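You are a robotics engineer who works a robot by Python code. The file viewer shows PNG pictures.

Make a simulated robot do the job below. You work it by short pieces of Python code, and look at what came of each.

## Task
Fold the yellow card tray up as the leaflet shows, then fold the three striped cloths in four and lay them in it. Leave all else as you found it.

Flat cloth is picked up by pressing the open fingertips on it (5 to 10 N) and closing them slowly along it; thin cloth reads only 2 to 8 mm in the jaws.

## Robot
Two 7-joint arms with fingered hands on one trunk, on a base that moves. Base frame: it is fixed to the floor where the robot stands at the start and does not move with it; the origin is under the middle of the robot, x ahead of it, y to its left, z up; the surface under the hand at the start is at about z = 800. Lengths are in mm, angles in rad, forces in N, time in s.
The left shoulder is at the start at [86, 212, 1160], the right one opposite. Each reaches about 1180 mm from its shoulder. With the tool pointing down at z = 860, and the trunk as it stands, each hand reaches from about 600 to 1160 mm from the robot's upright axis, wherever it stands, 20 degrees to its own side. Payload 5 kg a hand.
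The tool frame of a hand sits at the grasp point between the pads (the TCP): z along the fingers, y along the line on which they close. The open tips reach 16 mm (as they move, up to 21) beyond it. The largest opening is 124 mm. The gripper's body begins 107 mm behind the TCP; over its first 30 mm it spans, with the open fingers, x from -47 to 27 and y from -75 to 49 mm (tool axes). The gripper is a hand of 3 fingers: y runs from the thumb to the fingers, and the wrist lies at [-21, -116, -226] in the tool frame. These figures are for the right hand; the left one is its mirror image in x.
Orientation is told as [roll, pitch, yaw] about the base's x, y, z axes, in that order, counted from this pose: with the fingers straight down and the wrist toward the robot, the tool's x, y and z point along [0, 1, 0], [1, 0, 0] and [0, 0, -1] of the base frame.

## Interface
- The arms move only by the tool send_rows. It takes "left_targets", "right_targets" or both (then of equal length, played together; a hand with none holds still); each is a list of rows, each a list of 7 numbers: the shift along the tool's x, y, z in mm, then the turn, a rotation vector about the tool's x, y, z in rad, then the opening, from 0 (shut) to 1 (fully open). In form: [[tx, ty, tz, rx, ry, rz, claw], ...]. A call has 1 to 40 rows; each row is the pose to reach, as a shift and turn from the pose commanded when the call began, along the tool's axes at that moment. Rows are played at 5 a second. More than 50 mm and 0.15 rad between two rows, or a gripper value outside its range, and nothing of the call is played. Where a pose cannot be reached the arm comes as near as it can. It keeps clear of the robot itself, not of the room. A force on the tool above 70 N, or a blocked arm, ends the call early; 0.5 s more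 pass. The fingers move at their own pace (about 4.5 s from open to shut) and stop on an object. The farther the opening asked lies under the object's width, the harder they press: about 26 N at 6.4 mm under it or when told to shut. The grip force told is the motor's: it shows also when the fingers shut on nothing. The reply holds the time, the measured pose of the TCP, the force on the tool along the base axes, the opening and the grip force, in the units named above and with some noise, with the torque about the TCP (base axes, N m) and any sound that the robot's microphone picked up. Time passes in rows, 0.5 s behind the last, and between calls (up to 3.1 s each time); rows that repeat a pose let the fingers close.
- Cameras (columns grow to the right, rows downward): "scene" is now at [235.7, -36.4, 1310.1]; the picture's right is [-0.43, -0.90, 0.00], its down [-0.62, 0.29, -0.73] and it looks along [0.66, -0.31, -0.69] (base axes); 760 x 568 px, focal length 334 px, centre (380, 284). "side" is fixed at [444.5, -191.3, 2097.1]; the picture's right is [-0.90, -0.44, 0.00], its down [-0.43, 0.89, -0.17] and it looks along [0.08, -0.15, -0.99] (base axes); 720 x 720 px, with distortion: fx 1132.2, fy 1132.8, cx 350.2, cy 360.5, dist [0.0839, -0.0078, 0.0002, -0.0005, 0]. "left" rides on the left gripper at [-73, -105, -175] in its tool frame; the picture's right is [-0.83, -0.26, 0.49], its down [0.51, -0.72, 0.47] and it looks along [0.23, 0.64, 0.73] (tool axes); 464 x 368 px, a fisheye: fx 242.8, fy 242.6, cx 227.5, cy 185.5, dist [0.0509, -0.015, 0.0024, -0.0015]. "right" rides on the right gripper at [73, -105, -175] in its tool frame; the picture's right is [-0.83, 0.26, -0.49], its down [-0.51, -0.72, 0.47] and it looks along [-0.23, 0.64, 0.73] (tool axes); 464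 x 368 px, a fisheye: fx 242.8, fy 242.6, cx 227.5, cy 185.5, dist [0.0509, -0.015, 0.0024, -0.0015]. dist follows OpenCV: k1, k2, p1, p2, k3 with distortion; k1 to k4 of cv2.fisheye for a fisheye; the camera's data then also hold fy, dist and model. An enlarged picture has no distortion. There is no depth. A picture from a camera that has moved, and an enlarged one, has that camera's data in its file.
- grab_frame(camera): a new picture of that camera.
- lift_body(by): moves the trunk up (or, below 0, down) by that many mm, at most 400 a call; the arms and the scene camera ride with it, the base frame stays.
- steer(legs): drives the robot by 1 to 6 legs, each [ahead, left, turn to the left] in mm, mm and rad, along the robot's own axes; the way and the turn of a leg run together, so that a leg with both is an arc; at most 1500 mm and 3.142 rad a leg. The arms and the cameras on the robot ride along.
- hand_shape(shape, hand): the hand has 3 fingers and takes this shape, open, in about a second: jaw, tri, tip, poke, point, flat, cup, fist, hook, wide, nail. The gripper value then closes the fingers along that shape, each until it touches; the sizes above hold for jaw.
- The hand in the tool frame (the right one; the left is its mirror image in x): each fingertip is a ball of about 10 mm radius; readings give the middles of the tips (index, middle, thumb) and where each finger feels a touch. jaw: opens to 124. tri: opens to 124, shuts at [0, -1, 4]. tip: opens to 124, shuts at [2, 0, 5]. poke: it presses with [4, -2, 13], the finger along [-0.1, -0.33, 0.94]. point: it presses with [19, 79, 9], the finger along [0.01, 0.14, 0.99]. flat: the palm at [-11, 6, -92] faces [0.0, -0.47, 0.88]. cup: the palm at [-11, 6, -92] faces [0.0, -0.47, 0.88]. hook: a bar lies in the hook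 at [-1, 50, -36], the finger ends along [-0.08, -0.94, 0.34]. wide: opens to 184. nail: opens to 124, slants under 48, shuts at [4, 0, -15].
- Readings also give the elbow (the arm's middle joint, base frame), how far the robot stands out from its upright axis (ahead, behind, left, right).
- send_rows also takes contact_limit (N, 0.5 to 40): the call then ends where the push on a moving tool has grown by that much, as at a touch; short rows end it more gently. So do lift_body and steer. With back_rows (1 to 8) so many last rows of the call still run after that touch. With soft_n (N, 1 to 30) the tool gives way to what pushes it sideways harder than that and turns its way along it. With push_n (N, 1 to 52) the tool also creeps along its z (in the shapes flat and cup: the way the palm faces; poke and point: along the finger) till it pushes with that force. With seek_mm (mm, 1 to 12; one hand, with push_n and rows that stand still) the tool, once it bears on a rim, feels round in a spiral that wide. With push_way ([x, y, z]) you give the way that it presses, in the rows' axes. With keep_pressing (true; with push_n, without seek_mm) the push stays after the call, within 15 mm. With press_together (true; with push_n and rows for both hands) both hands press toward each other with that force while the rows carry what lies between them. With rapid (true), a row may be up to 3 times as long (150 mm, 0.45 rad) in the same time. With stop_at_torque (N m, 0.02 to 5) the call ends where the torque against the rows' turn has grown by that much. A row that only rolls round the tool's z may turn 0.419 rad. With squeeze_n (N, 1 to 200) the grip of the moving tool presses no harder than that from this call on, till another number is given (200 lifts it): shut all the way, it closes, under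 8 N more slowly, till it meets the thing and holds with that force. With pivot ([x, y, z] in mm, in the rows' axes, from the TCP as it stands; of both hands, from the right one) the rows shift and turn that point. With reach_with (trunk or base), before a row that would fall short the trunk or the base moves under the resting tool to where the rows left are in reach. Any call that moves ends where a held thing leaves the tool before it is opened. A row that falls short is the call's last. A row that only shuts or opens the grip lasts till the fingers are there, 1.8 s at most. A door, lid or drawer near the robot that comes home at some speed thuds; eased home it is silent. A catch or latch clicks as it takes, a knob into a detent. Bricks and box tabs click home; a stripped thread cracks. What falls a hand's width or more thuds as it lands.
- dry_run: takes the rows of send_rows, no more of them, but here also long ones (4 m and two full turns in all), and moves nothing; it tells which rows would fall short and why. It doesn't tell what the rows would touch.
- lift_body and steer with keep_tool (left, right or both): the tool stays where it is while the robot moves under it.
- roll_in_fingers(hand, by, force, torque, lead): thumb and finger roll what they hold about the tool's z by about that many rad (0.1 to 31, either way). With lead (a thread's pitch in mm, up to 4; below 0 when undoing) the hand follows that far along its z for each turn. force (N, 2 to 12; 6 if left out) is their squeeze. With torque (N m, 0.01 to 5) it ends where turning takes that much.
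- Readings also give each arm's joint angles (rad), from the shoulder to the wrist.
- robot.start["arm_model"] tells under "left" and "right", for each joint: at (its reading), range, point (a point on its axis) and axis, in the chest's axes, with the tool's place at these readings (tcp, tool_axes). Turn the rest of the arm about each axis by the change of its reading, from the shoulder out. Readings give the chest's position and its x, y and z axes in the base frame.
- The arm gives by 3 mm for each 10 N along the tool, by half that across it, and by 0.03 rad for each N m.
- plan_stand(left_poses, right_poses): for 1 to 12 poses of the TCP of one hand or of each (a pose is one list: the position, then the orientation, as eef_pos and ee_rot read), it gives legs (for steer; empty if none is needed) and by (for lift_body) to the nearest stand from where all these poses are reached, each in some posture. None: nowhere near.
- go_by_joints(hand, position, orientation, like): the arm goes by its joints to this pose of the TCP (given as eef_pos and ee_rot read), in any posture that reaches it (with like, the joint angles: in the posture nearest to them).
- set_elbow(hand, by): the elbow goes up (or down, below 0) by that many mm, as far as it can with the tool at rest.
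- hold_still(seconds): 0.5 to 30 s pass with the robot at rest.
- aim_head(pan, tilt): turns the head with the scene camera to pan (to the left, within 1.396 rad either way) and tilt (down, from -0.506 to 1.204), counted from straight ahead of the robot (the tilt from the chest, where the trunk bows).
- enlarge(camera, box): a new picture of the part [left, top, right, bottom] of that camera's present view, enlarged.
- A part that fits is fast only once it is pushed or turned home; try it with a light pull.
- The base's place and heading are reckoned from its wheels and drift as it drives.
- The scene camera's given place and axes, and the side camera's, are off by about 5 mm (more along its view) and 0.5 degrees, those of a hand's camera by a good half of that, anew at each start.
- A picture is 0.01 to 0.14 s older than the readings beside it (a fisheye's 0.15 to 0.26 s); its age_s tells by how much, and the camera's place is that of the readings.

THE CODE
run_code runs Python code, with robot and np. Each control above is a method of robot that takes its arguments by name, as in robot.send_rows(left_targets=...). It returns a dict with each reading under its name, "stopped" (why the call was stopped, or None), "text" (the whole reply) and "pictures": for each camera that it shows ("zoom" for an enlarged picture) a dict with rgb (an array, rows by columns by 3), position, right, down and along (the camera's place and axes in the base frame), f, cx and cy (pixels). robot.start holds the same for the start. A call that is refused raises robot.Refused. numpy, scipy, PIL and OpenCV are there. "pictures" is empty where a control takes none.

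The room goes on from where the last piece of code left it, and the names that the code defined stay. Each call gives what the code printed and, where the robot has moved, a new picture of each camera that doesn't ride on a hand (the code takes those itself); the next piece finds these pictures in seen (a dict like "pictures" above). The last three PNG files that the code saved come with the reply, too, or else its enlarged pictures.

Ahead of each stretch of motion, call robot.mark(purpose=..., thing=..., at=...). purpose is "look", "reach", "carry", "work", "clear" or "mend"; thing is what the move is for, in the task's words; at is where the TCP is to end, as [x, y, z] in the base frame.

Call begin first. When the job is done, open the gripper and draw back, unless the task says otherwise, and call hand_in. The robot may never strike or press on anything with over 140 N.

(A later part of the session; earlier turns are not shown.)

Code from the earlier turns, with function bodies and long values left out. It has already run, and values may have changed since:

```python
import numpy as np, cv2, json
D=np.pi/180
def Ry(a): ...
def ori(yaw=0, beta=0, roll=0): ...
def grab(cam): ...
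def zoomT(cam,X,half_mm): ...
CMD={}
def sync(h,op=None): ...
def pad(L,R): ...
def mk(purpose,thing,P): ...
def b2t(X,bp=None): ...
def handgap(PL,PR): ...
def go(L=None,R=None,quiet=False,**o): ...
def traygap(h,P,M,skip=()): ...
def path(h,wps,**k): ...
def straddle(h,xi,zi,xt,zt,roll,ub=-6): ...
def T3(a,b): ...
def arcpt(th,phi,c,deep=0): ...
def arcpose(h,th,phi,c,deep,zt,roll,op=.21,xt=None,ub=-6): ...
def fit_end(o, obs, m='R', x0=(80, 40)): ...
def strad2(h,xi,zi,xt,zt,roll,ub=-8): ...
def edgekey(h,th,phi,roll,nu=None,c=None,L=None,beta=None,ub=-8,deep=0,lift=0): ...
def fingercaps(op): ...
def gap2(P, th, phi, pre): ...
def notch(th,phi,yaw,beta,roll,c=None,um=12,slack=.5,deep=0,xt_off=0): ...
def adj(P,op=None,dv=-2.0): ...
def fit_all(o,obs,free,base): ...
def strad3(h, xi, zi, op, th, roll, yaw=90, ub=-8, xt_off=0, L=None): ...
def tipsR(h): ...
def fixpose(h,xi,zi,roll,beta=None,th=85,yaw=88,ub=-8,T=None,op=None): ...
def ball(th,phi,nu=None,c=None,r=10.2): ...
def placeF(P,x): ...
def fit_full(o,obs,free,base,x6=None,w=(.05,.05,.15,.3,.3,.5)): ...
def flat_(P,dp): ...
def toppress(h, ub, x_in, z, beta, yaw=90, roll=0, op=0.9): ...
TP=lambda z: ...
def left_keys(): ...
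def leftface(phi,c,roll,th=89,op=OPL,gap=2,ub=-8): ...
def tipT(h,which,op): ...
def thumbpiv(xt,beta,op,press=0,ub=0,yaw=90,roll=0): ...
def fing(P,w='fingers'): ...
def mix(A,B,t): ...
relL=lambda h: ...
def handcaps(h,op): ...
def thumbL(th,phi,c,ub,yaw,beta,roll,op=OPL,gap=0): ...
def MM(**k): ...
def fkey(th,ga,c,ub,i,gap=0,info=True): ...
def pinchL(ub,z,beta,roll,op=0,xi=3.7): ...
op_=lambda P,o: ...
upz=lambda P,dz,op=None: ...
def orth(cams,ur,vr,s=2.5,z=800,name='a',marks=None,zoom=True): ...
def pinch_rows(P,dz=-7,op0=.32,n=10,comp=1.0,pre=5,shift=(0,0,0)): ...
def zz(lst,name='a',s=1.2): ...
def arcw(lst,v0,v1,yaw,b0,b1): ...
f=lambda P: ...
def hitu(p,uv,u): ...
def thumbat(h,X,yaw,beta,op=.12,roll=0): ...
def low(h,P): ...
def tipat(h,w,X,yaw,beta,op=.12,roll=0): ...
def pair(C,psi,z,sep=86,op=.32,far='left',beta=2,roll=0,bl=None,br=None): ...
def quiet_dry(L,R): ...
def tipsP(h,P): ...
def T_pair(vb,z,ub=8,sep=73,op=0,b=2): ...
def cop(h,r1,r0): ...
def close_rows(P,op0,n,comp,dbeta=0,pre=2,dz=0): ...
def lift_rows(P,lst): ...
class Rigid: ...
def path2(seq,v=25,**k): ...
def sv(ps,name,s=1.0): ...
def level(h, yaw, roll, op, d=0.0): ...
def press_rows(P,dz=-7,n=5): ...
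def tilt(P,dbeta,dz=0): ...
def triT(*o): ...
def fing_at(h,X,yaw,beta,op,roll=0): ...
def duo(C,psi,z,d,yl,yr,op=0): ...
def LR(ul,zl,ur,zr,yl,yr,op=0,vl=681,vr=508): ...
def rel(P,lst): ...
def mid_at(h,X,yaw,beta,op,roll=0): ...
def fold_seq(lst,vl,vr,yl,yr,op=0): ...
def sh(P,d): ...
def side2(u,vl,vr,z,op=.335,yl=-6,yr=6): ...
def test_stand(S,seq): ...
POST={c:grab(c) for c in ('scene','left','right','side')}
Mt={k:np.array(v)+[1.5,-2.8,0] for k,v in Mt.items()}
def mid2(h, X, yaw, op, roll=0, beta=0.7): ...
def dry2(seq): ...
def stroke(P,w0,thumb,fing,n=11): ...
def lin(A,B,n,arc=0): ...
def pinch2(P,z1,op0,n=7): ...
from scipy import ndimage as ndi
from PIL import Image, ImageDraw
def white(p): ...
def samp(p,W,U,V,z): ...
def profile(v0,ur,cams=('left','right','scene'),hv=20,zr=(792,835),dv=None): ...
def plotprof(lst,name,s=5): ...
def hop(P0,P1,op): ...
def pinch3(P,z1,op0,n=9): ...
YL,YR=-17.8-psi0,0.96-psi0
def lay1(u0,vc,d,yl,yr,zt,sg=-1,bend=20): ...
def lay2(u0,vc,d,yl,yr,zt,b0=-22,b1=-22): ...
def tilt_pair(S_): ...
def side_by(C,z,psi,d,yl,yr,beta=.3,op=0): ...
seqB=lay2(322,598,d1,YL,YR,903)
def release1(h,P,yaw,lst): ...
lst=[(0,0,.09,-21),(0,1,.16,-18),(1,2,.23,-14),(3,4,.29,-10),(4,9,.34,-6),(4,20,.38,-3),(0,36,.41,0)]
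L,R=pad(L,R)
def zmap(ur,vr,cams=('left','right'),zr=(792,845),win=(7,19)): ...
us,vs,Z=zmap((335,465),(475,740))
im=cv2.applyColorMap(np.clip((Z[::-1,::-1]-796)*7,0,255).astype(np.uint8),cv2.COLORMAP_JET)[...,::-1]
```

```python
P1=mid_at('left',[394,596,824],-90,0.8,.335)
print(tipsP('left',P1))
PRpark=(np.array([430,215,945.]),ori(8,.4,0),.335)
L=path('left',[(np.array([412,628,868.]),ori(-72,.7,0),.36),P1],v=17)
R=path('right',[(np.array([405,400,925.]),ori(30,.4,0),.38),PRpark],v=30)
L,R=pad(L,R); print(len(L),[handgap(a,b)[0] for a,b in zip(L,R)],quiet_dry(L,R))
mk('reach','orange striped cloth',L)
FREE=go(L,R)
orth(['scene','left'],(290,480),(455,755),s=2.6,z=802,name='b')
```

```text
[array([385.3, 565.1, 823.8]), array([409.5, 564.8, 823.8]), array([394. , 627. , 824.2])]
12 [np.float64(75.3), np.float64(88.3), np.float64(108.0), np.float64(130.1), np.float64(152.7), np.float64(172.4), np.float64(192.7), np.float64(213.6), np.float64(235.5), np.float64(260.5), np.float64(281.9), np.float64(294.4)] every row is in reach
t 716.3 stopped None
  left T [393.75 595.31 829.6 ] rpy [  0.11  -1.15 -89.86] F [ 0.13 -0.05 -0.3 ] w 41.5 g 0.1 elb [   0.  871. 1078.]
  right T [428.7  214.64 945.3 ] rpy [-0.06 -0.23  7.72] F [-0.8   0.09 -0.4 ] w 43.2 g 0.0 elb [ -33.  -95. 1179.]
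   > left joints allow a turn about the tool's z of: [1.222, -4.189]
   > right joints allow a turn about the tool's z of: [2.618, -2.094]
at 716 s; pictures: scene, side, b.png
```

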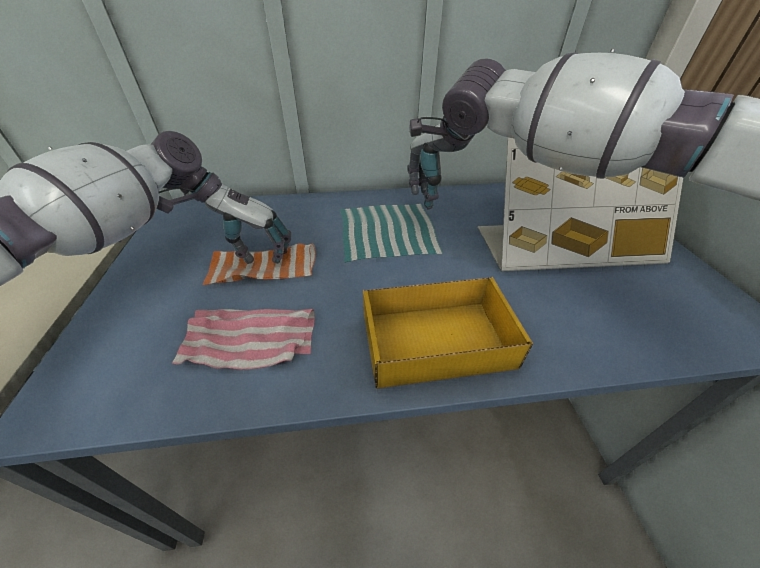

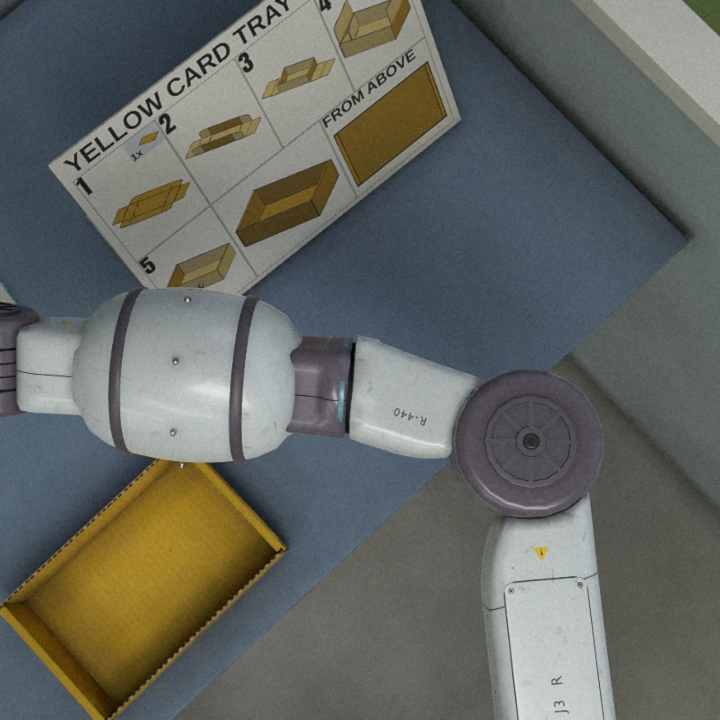

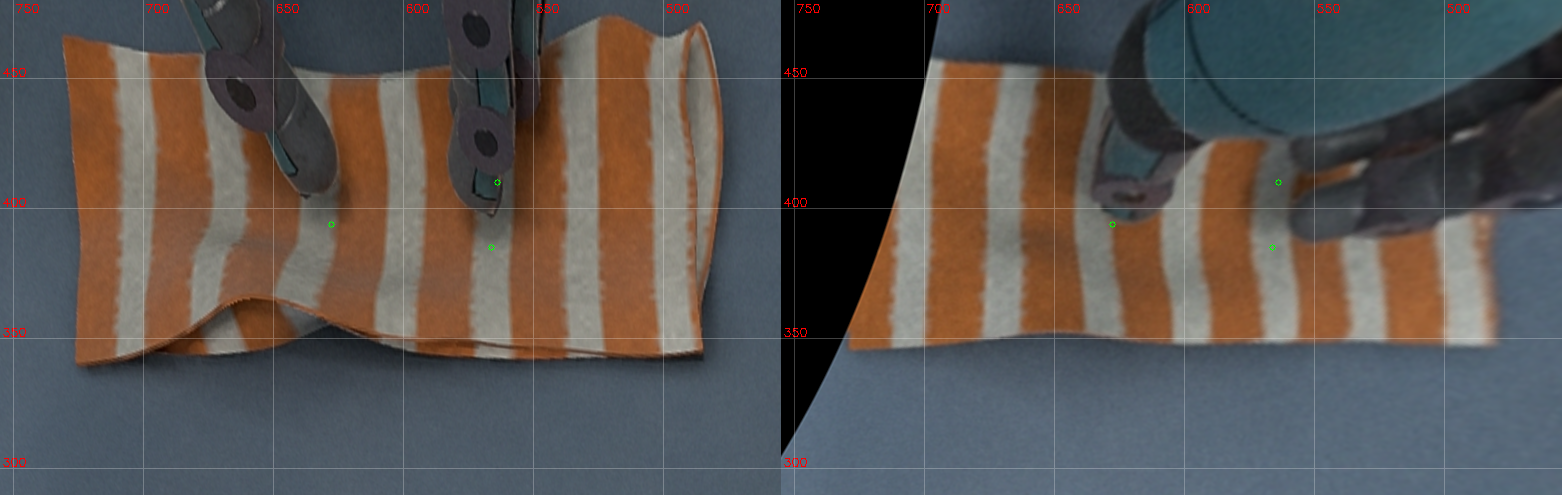

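```python
def crease_rows(P,z1,w0,sweep,shift=(0,0,0),n=4):
    p,R,_=P; p1=np.array([p[0]+shift[0],p[1]+shift[1],z1]); A=(p1,R,w0/124)
    S_=stroke(A,w0,-sweep,0,n)
    return lin(P,A,3)+[A]+S_+[S_[-1],S_[-1],upz(S_[-1],14),upz(S_[-1],34)]
sync('left',.335)
L=crease_rows(CMD['left'],815.5,41.5,22,shift=(0,-1,0)); oL=L[-1][2]
print(tipsP('left',L[3]),tipsP('left',L[-3]))
mk('work','orange striped cloth',L)
r=go(L,None,push_n=7); sync('left',oL)
orth(['scene','left'],(290,480),(455,755),s=2.6,z=802,name='b')
zz([('scene',[395,600,812],90),('left',[395,600,812],90)],'a',1.1)
```

```text
[array([385.1, 563.8, 810.9]), array([409.3, 563.5, 811. ]), array([393.7, 625.6, 810.9])] [array([385.1, 563.6, 811.2]), array([409.3, 563.5, 811.2]), array([393.7, 603.8, 811.6])]
t 719.6 stopped stopped in row 12 (left hand): the held thing left the tool; the commanded pose is now the measured one
  left T [393.12 583.3  835.4 ] rpy [  0.11  -1.15 -89.86] F [-0.08  0.18 -0.3 ] w 20.0 g 0.0 elb [   2.  867. 1076.]
  right T [428.61 214.6  945.7 ] rpy [-0.17 -0.23  7.72] F [-1.17 -0.06 -0.7 ] w 43.2 g 0.1 elb [ -33.  -95. 1179.]
   > left joints allow a turn about the tool's z of: [1.222, -4.014]
   > stopped in row 12 (left hand): the held thing left the tool; the commanded pose is now the measured one
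at 720 s; pictures: scene, side, b.png, a.png
```

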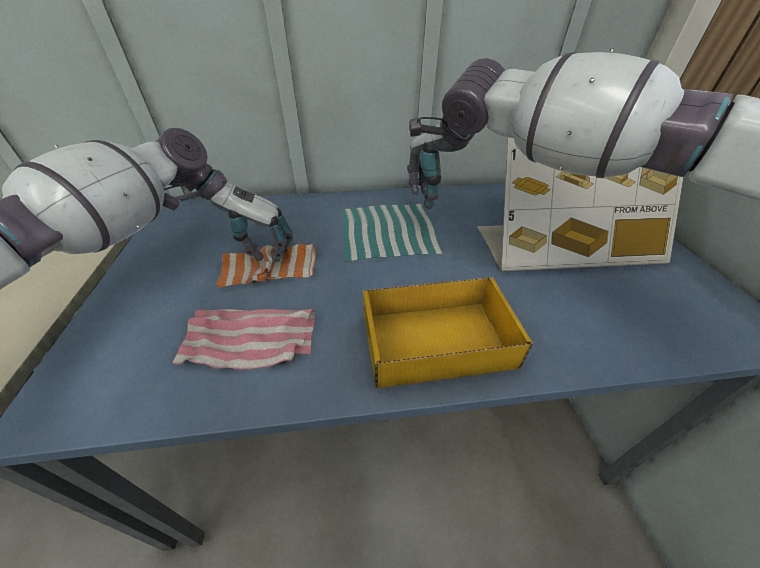

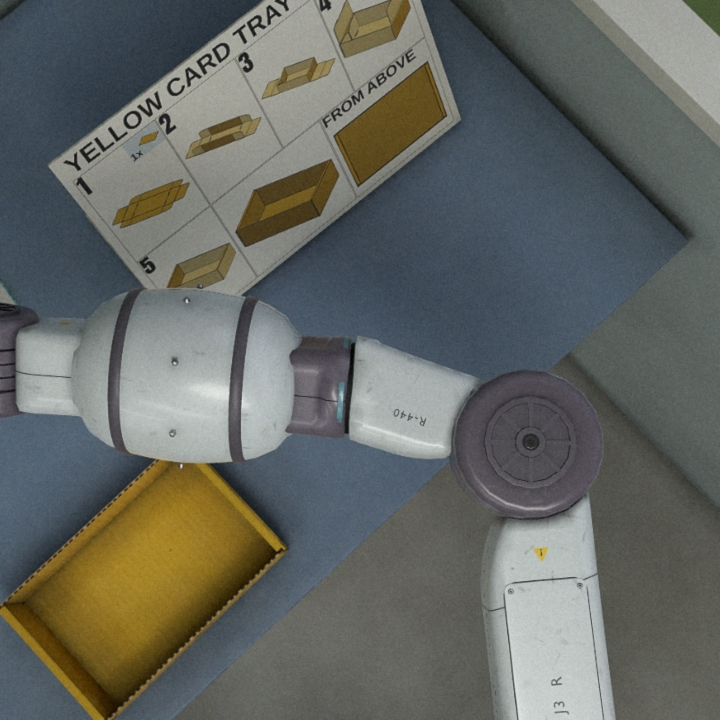

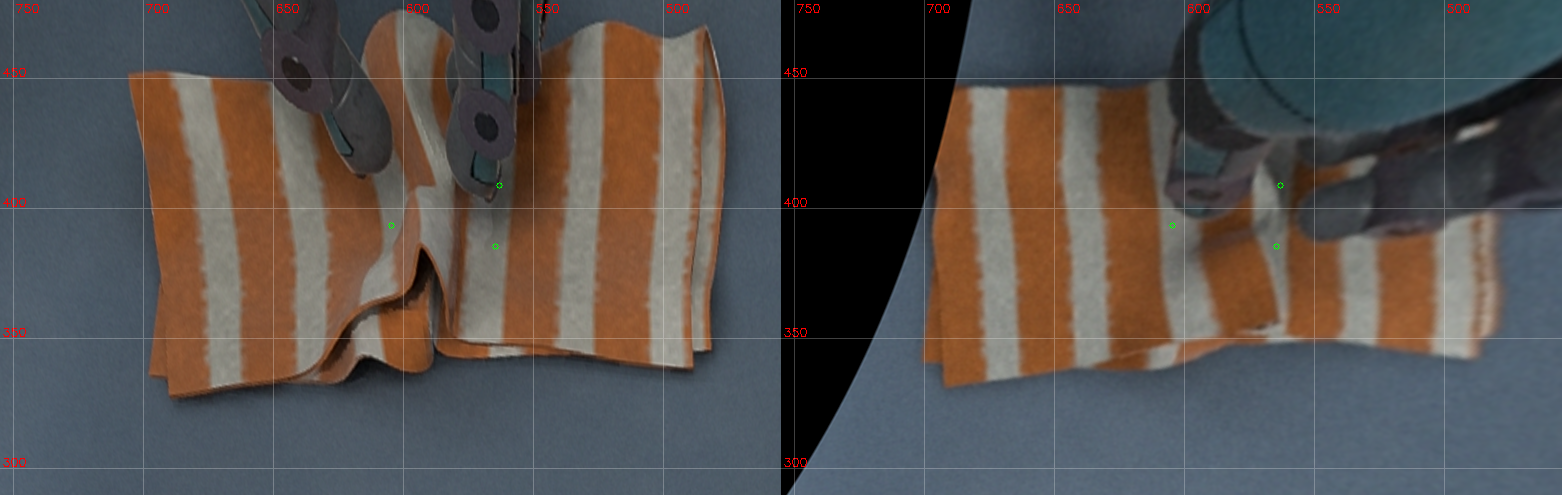

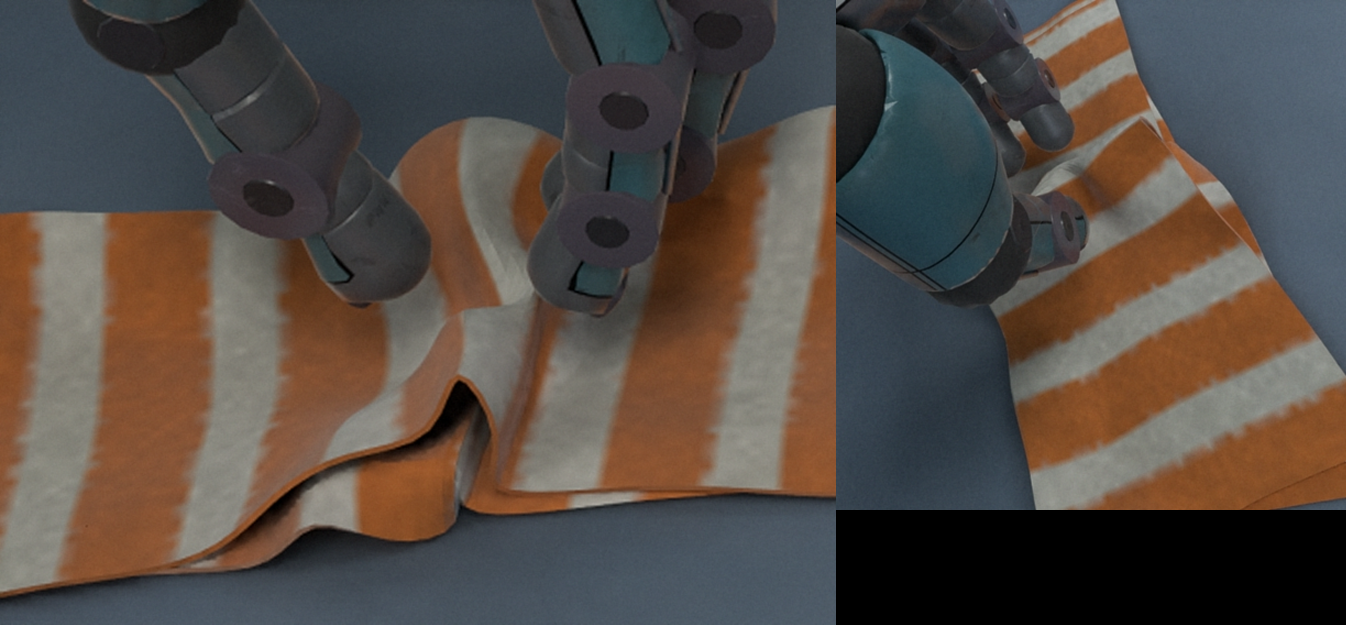

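```python
P1=mid_at('left',[394,591,811],-90,0.6,.26); print(P1[0],tipsP('left',P1))
a=(np.array([P1[0][0],P1[0][1]-3,835.]),P1[1],.22); b=(np.array([P1[0][0],P1[0][1],831.]),P1[1],.26)
L=[a,b]+pinch3(b,816,.26,8)
mk('reach','orange striped cloth',L)
r=go(L,None,push_n=6.5); CMD['left']=op_(CMD['left'],0); print(r['left_fingertips'])
orth(['scene','left'],(290,480),(455,755),s=2.6,z=802,name='b')
zz([('scene',[395,592,812],90),('left',[395,592,812],90)],'a',1.1)
```

```text
[393.99 590.59 815.41] [array([385.3, 564.7, 810.7]), array([409.5, 564.4, 810.7]), array([394. , 617.4, 811.3])]
t 723.9 stopped None
  left T [394.41 589.94 813.8 ] rpy [  0.17  -0.8  -89.86] F [ 0.04 -0.09  7.9 ] w 7.8 g 26.1 elb [   1.  864. 1064.]
  right T [427.98 214.55 946.3 ] rpy [-0.17 -0.29  7.72] F [-0.67  0.04 -0.7 ] w 43.2 g 0.0 elb [ -33.  -95. 1179.]
   > left_mean force: [0.19, 0.3, 7.07]
   > left_touch: [[-15.1, 11.2, 14.5], -, -]
   > right_mean force: [-0.76, 0.35, -0.72]
   > left joints allow a turn about the tool's z of: [1.047, -4.189]
[[-9.1, 11.7, 3.6], [15.8, 11.1, 2.8], [0.2, -7.5, 1.5]]
at 724 s; pictures: scene, side, b.png, a.png
```

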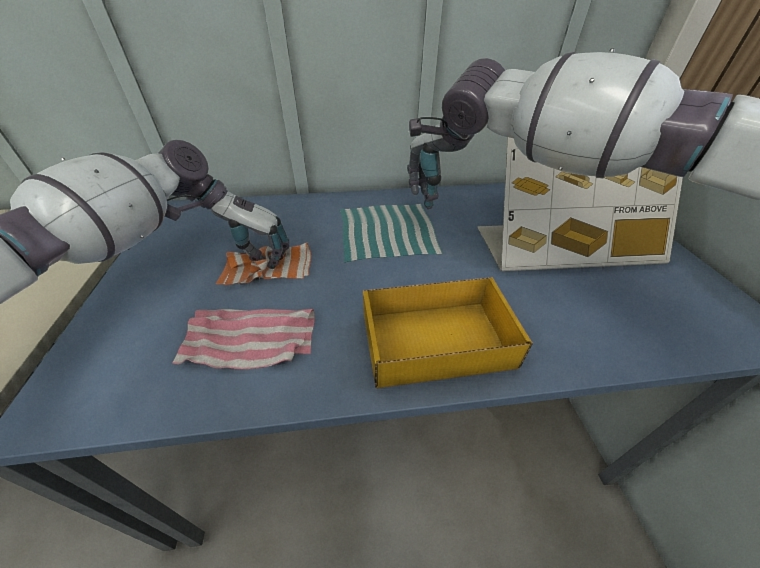

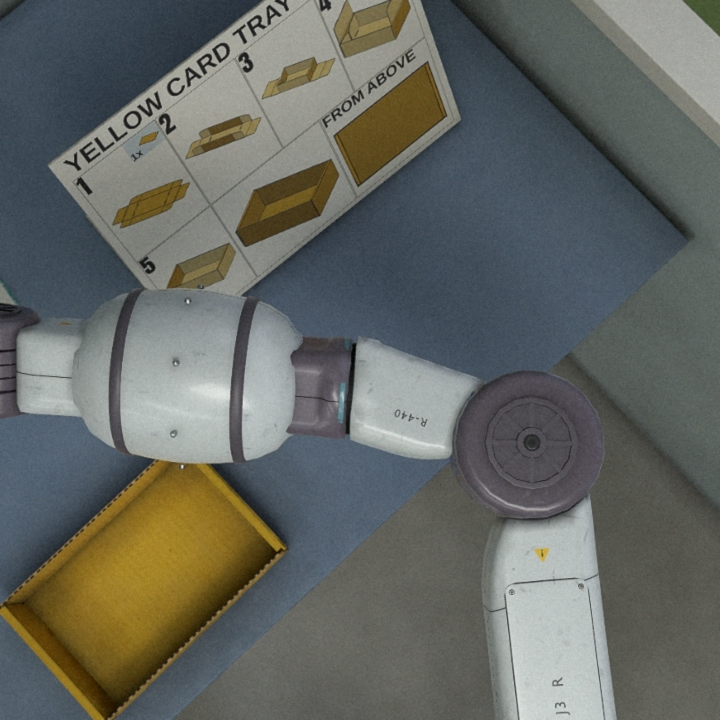

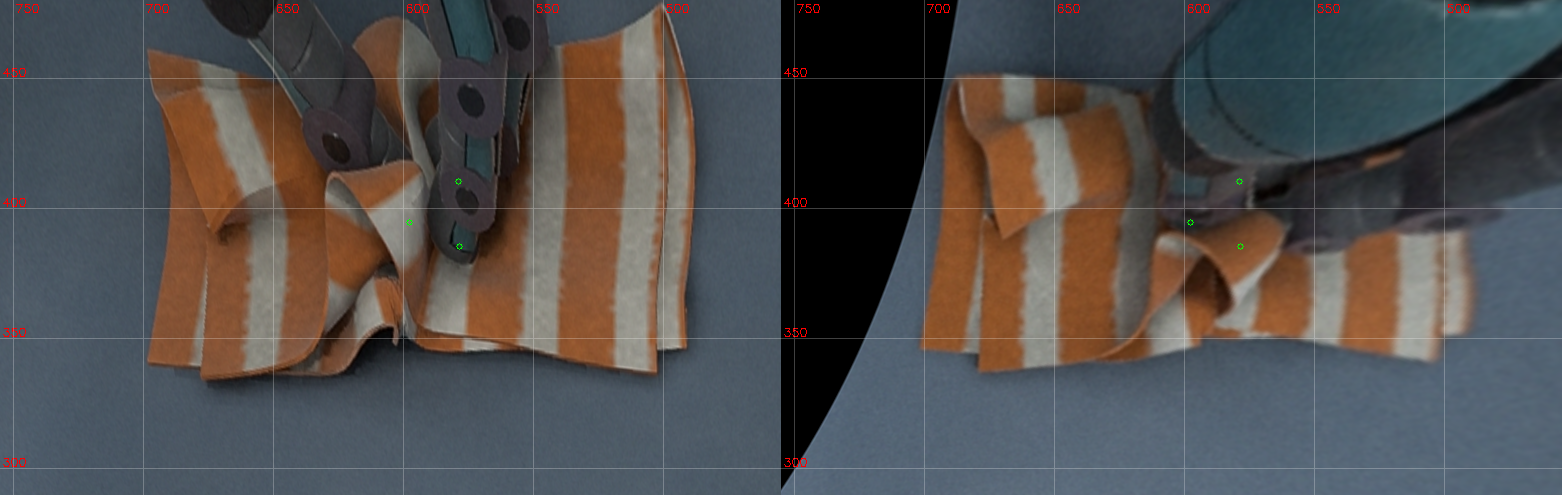

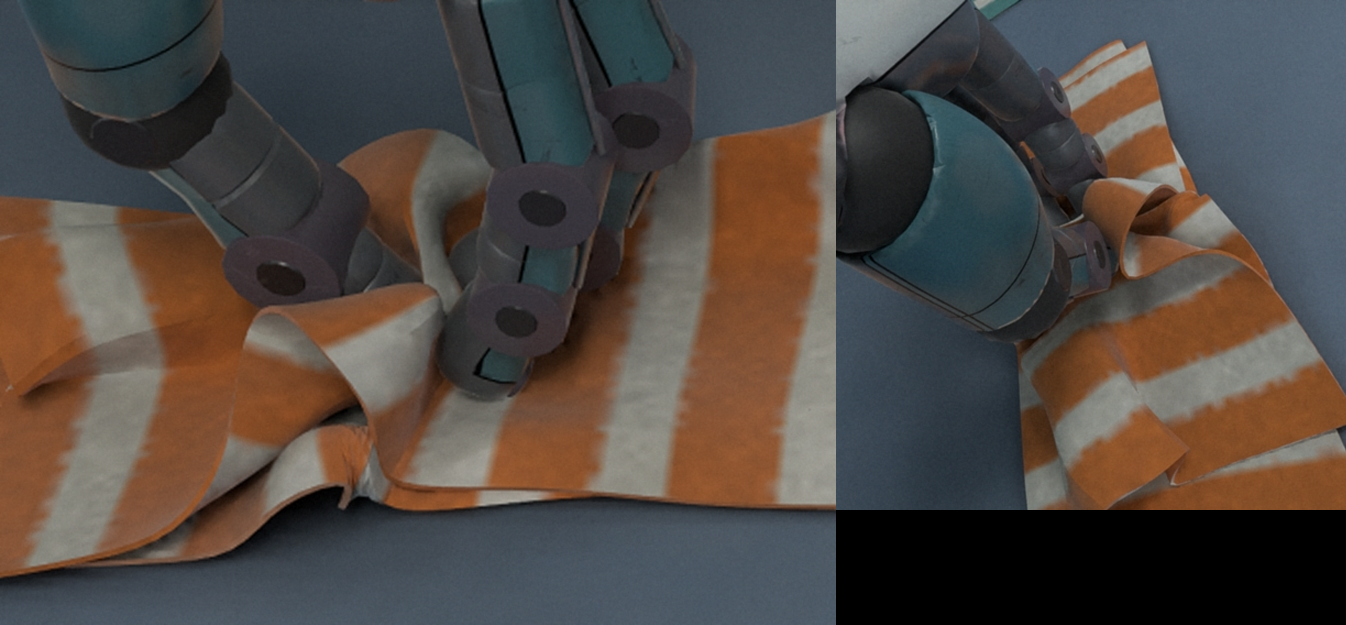

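```python
L=[upz(CMD['left'],z) for z in (6,14,24,34)]
mk('work','orange striped cloth',L)
r=go(L,None); sync('left',0); print(r['left_fingertips'])
zz([('scene',[395,592,822],110),('left',[395,600,822],110),('right',[395,590,822],110)],'a',1.1)
```

```text
t 725.2 stopped None
  left T [394.16 590.27 843.3 ] rpy [  0.11  -0.57 -89.86] F [-0.12  0.28 -0.4 ] w 4.9 g 26.2 elb [   2.  869. 1075.]
  right T [428.83 214.59 945.7 ] rpy [-0.17 -0.23  7.72] F [-0.76  0.   -0.9 ] w 43.2 g 0.1 elb [ -33.  -95. 1179.]
   > left joints allow a turn about the tool's z of: [1.222, -4.189]
[[-10.0, 10.4, 4.5], [16.3, 10.9, 2.5], [1.5, -6.2, 1.3]]
at 725 s; pictures: scene, side, a.png
```

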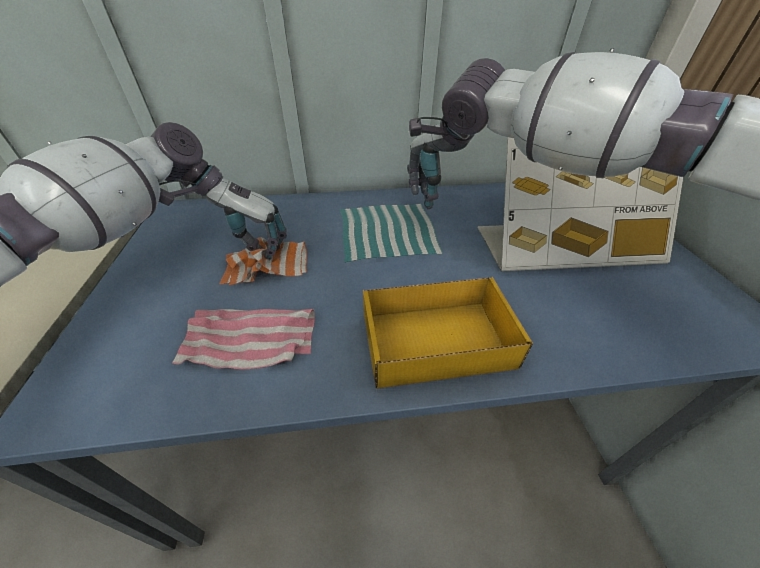

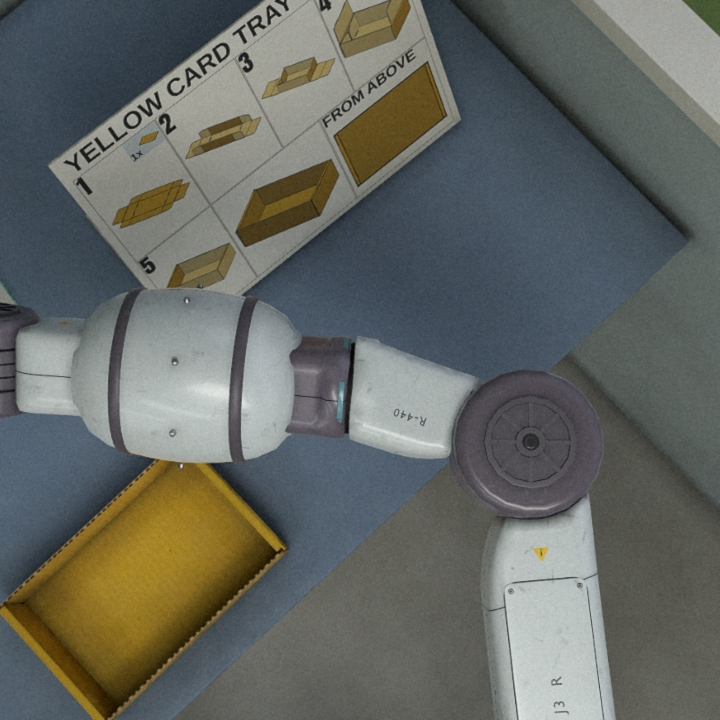

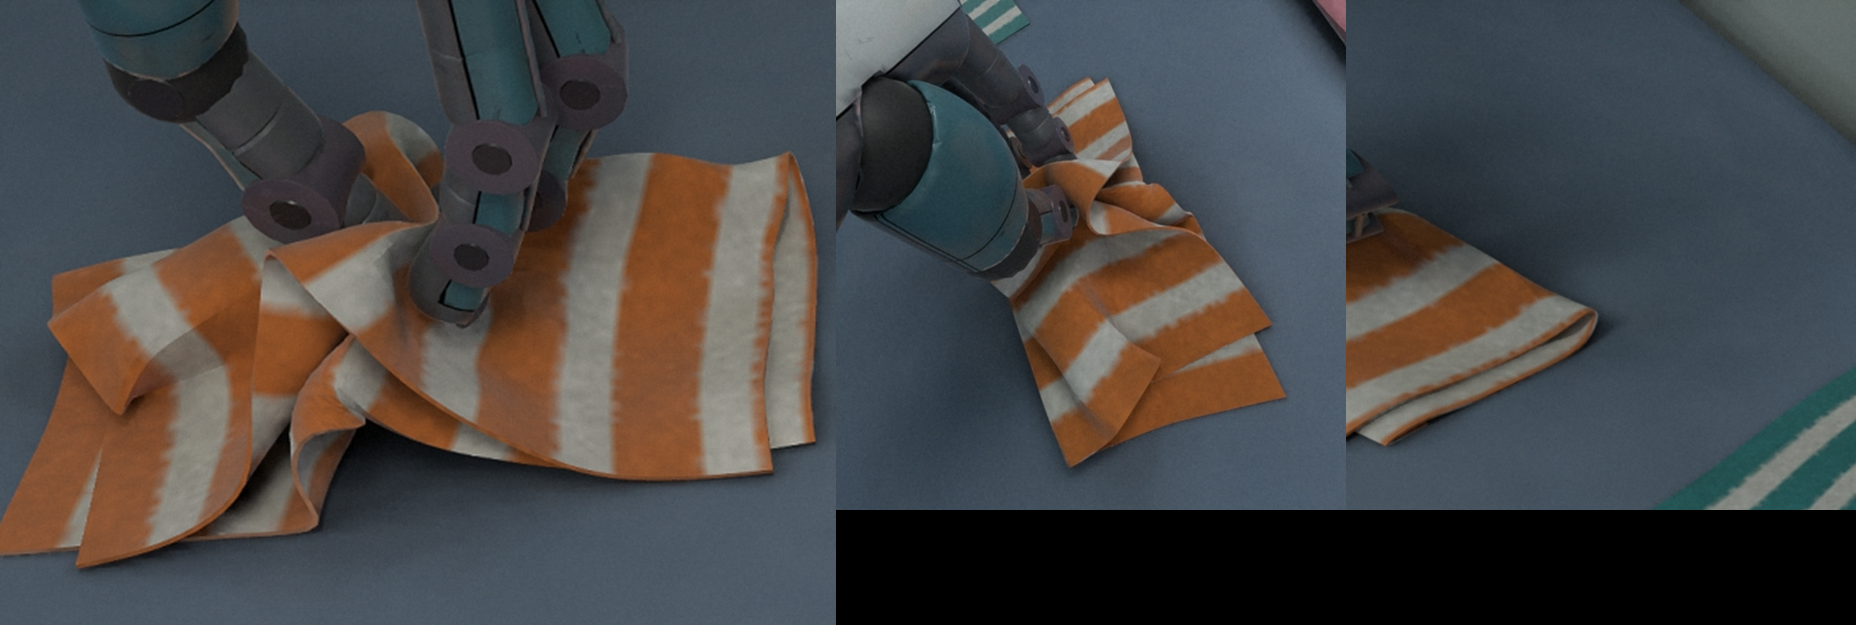

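```python
L=path('left',[(np.array([392,588,890.]),CMD['left'][1],0),(np.array([375,575,945.]),CMD['left'][1],0)],v=15)
mk('carry','orange striped cloth',L)
r=go(L,None); print(r['left_fingertips'])
zz([('scene',[375,575,885],110),('left',[375,580,885],110),('right',[375,575,885],130)],'a',1.1)
```

```text
t 727.4 stopped None
  left T [375.27 574.91 945.3 ] rpy [  0.11  -0.57 -89.86] F [-0.12  0.28 -0.4 ] w 3.5 g 26.0 elb [  -1.  884. 1123.]
  right T [428.75 214.77 945.6 ] rpy [-0.17 -0.23  7.72] F [-0.72 -0.09 -0.7 ] w 43.2 g 0.0 elb [ -33.  -95. 1179.]
   > left joints allow a turn about the tool's z of: [1.745, -4.014]
[[-6.9, 11.3, 4.2], [16.8, 9.8, 4.4], [1.9, -5.2, 0.4]]
at 728 s; pictures: scene, side, a.png
```

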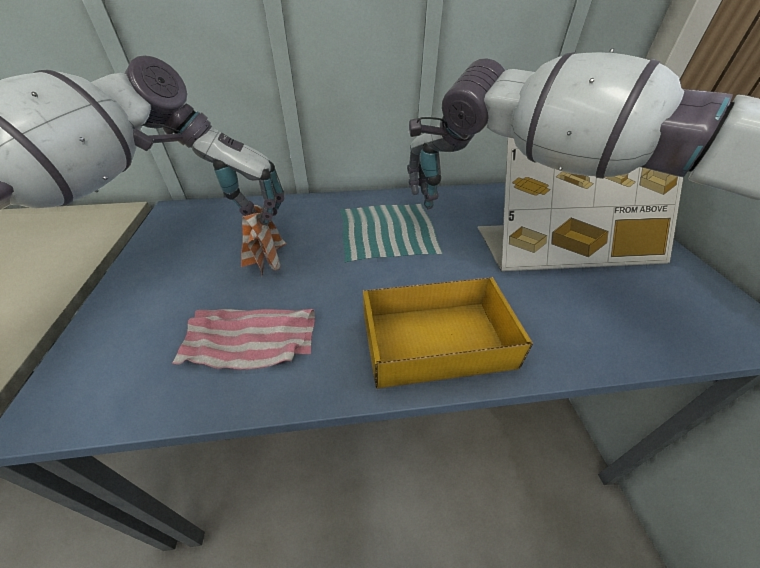

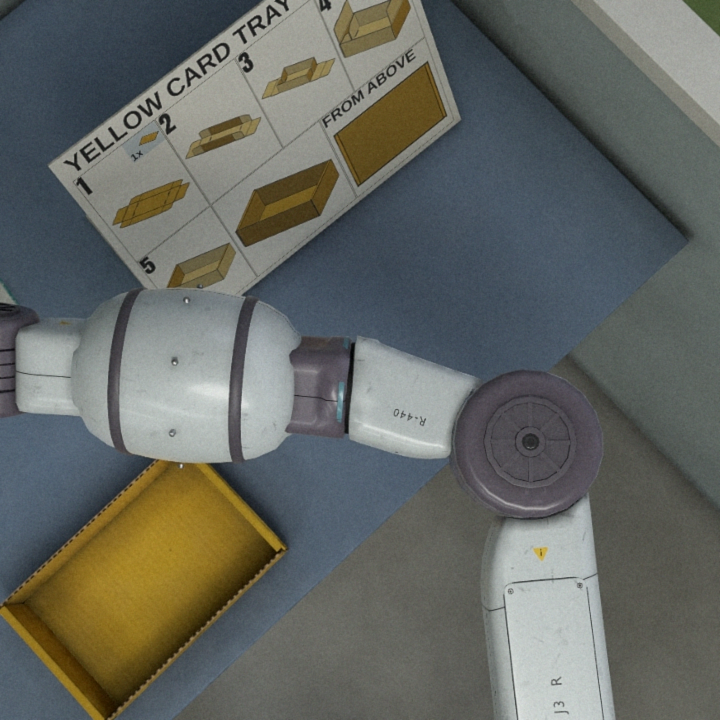

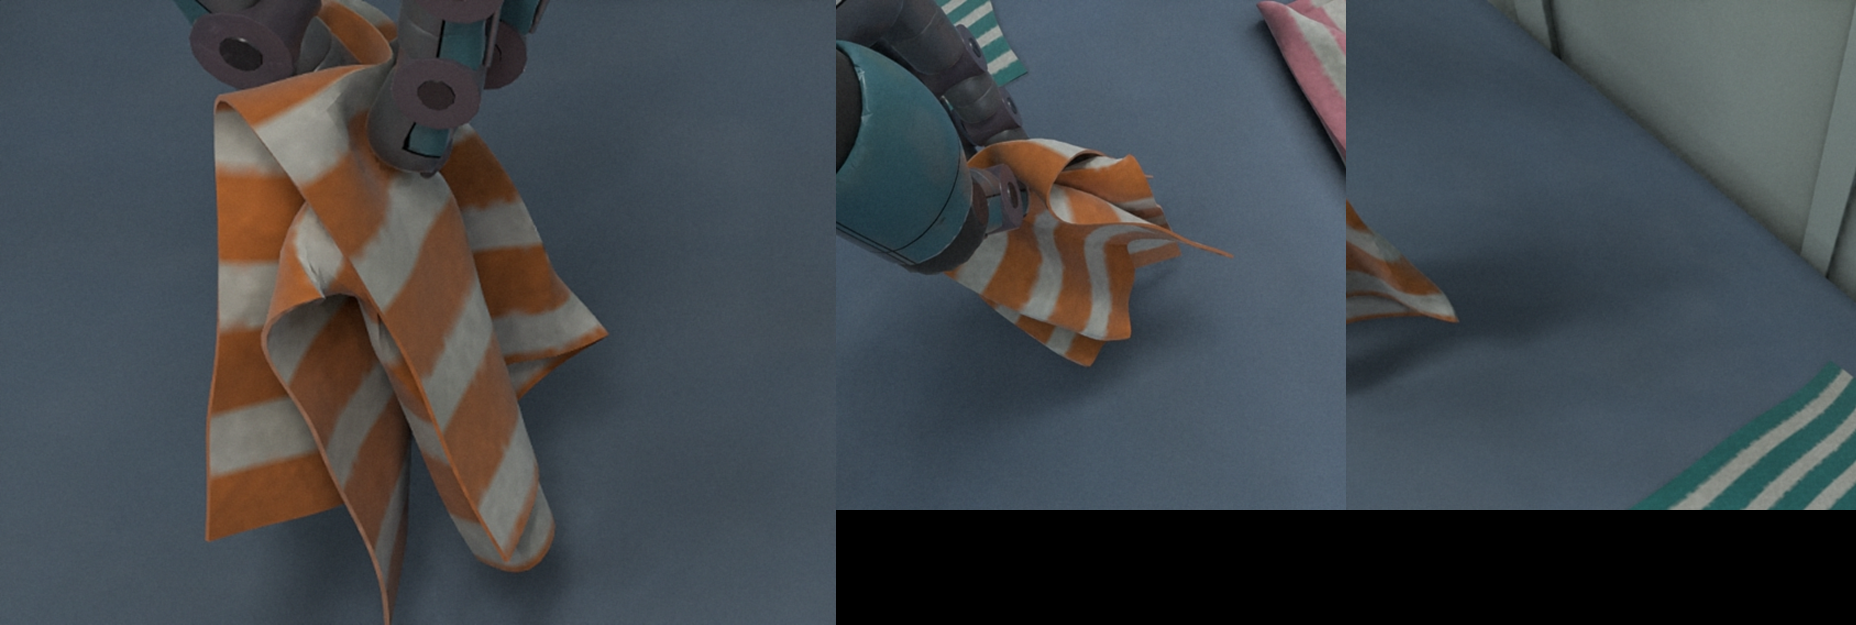

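```python
a=zoomT('scene',[375,575,872],140); b=zoomT('left',[375,580,885],85)
sv([a,b],'a',1.45)
```

```text
[(824, 1102, 3), (673, 673, 3)]
at 728 s; pictures: a.png
```

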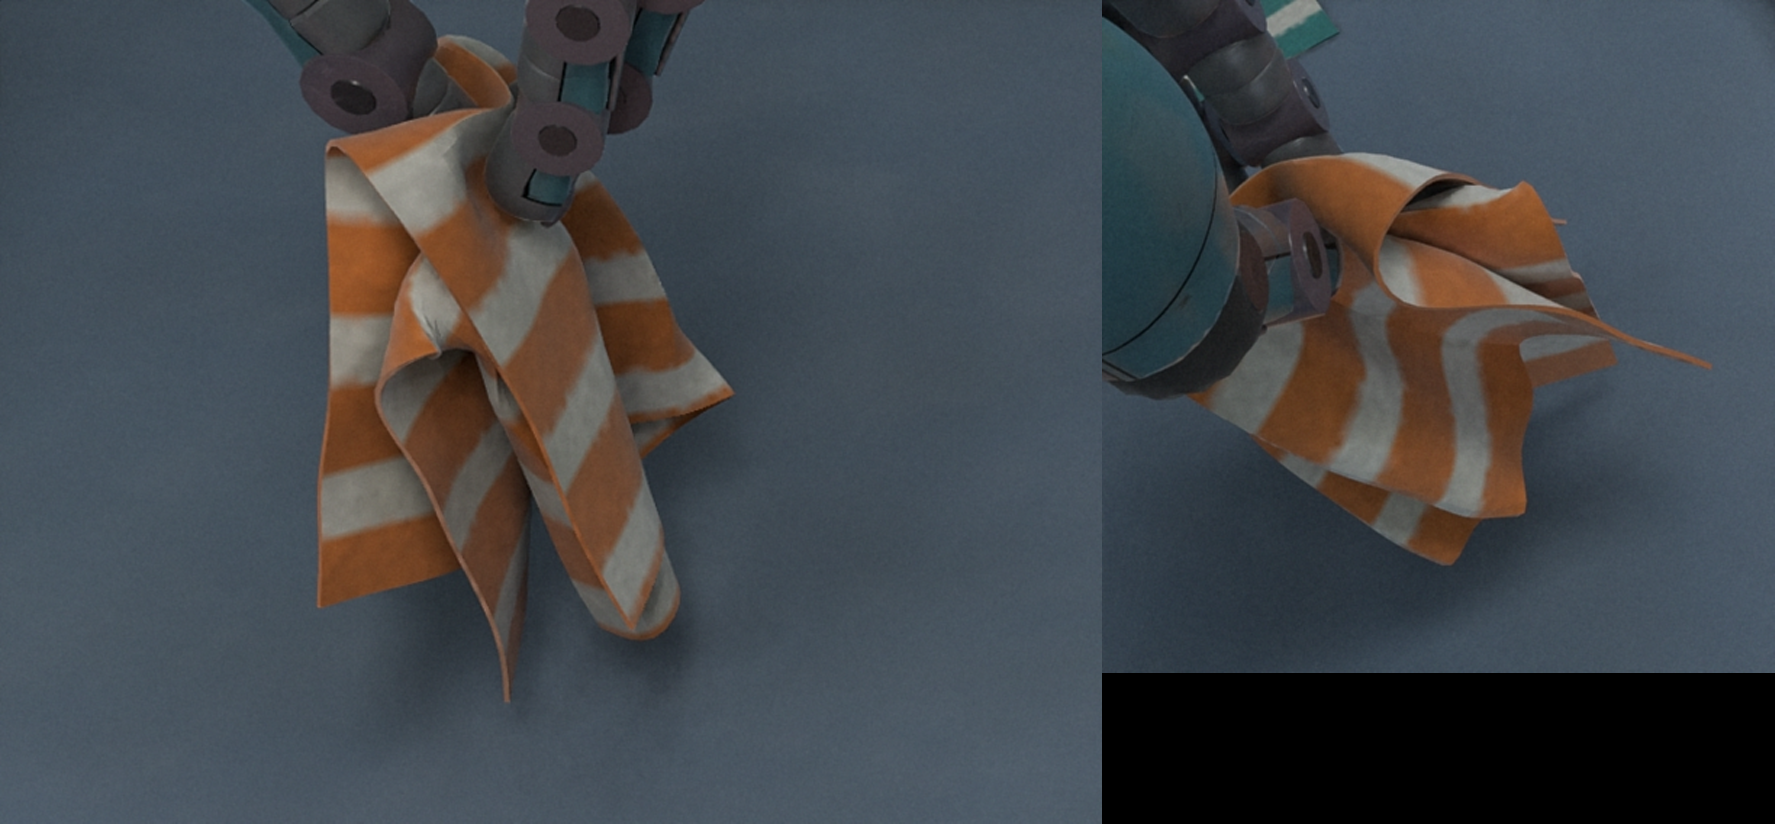

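```python
for nm,pa,pb in [('outer left',(320,606),(1710-1102,367)),('inner left',(508,702),(1710-1102,367)),('outer left',(320,606),(1615-1102,362)),('inner left',(508,702),(1615-1102,362)),('right top',(634,628),(1565-1102,221))]:
    print(nm,triT((a,np.array(pa)/1.45),(b,np.array(pb)/1.45)))
sc=grab('scene'); sd=POST['side']
print('leaflet TL',triT((sc,(508,132)),(sd,(50,166))),'BL',triT((sc,(503,270)),(sd,(188,337))))
def hpose(vb,z,be,ub=5,yaw=-90,op=0,h='left'):
    c=b2t([ub,vb,0]); return (np.array([c[0],c[1],z]),ori(yaw+1.8,be,0),op)
for be in (0,10,20,-10,-20):
    print(be,[(vb,traygap('left',hpose(vb,824,be),Mt,skip=('floor',))[:2]) for vb in ((20,35,50,65) if be>=0 else (-20,-35,-50,-65))])
```

```text
outer left (array([315.8, 620.4, 864.9]), [0.3, 0.3])
inner left (array([323. , 599.7, 819.6]), [11.1, 11.1])
outer left (array([331.5, 616.8, 859.2]), [9.3, 9.3])
inner left (array([343. , 594.9, 809.6]), [0.1, 0.1])
right top (array([333.6, 558.1, 837.6]), [0.1, 0.1])
leaflet TL (array([ 457.5,   35.4, 1067.5]), [0.2, 0.2]) BL (array([308.1,  39.3, 806. ]), [1.4, 1.4])
0 [(20, (32.2, 'thumb1')), (35, (17.6, 'thumb1')), (50, (3.7, 'thumb1')), (65, (-7.2, 'thumb1'))]
10 [(20, (21.4, 'thumb1')), (35, (6.7, 'thumb1')), (50, (-8.3, 'thumb1')), (65, (-18.0, 'thumb1'))]
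20 [(20, (8.1, 'thumb0')), (35, (-5.2, 'thumb1')), (50, (-18.2, 'thumb1')), (65, (-13.6, 'thumb1'))]
-10 [(-20, (25.3, 'middle0')), (-35, (10.3, 'middle0')), (-50, (-4.7, 'middle0')), (-65, (-13.3, 'middle0'))]
-20 [(-20, (19.3, 'middle0')), (-35, (4.5, 'middle0')), (-50, (-10.5, 'middle0')), (-65, (-12.2, 'index0'))]
at 728 s; pictures: none, as the robot has not moved
```

```python
wps=[(np.array([380,v,z],float),ori(-90,be,0),0) for v,z,be in [(565,945,14),(585,925,24),(625,892,26),(668,858,24),(708,833,21),(732,825,20)]]
L=path('left',wps,v=13); print(len(L),quiet_dry(L,None))
mk('work','orange striped cloth',L)
r=go(L,None); print(r['left_fingertips'])
a=zoomT('scene',[380,680,812],120); b=zoomT('left',[380,680,812],110)
sv([a,b],'a',1.45)
orth(['scene','left'],(290,480),(560,790),s=3,z=805,name='b')
```

```text
20 every row is in reach
t 732.5 stopped None
  left T [380.62 731.94 825.3 ] rpy [ -0.11 -20.23 -89.97] F [-0.14 -0.17  0.1 ] w 3.5 g 26.0 elb [ -39.  913. 1035.]
  right T [428.88 214.72 945.7 ] rpy [-0.17 -0.23  7.72] F [-0.76  0.   -0.8 ] w 43.2 g 0.1 elb [ -33.  -95. 1179.]
   > left joints allow a turn about the tool's z of: [0.524, -4.538]
[[-6.9, 11.3, 4.2], [16.8, 9.8, 4.4], [1.9, -5.2, 0.4]]
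[(824, 1102, 3), (673, 673, 3)]
at 733 s; pictures: scene, side, a.png, b.png
```

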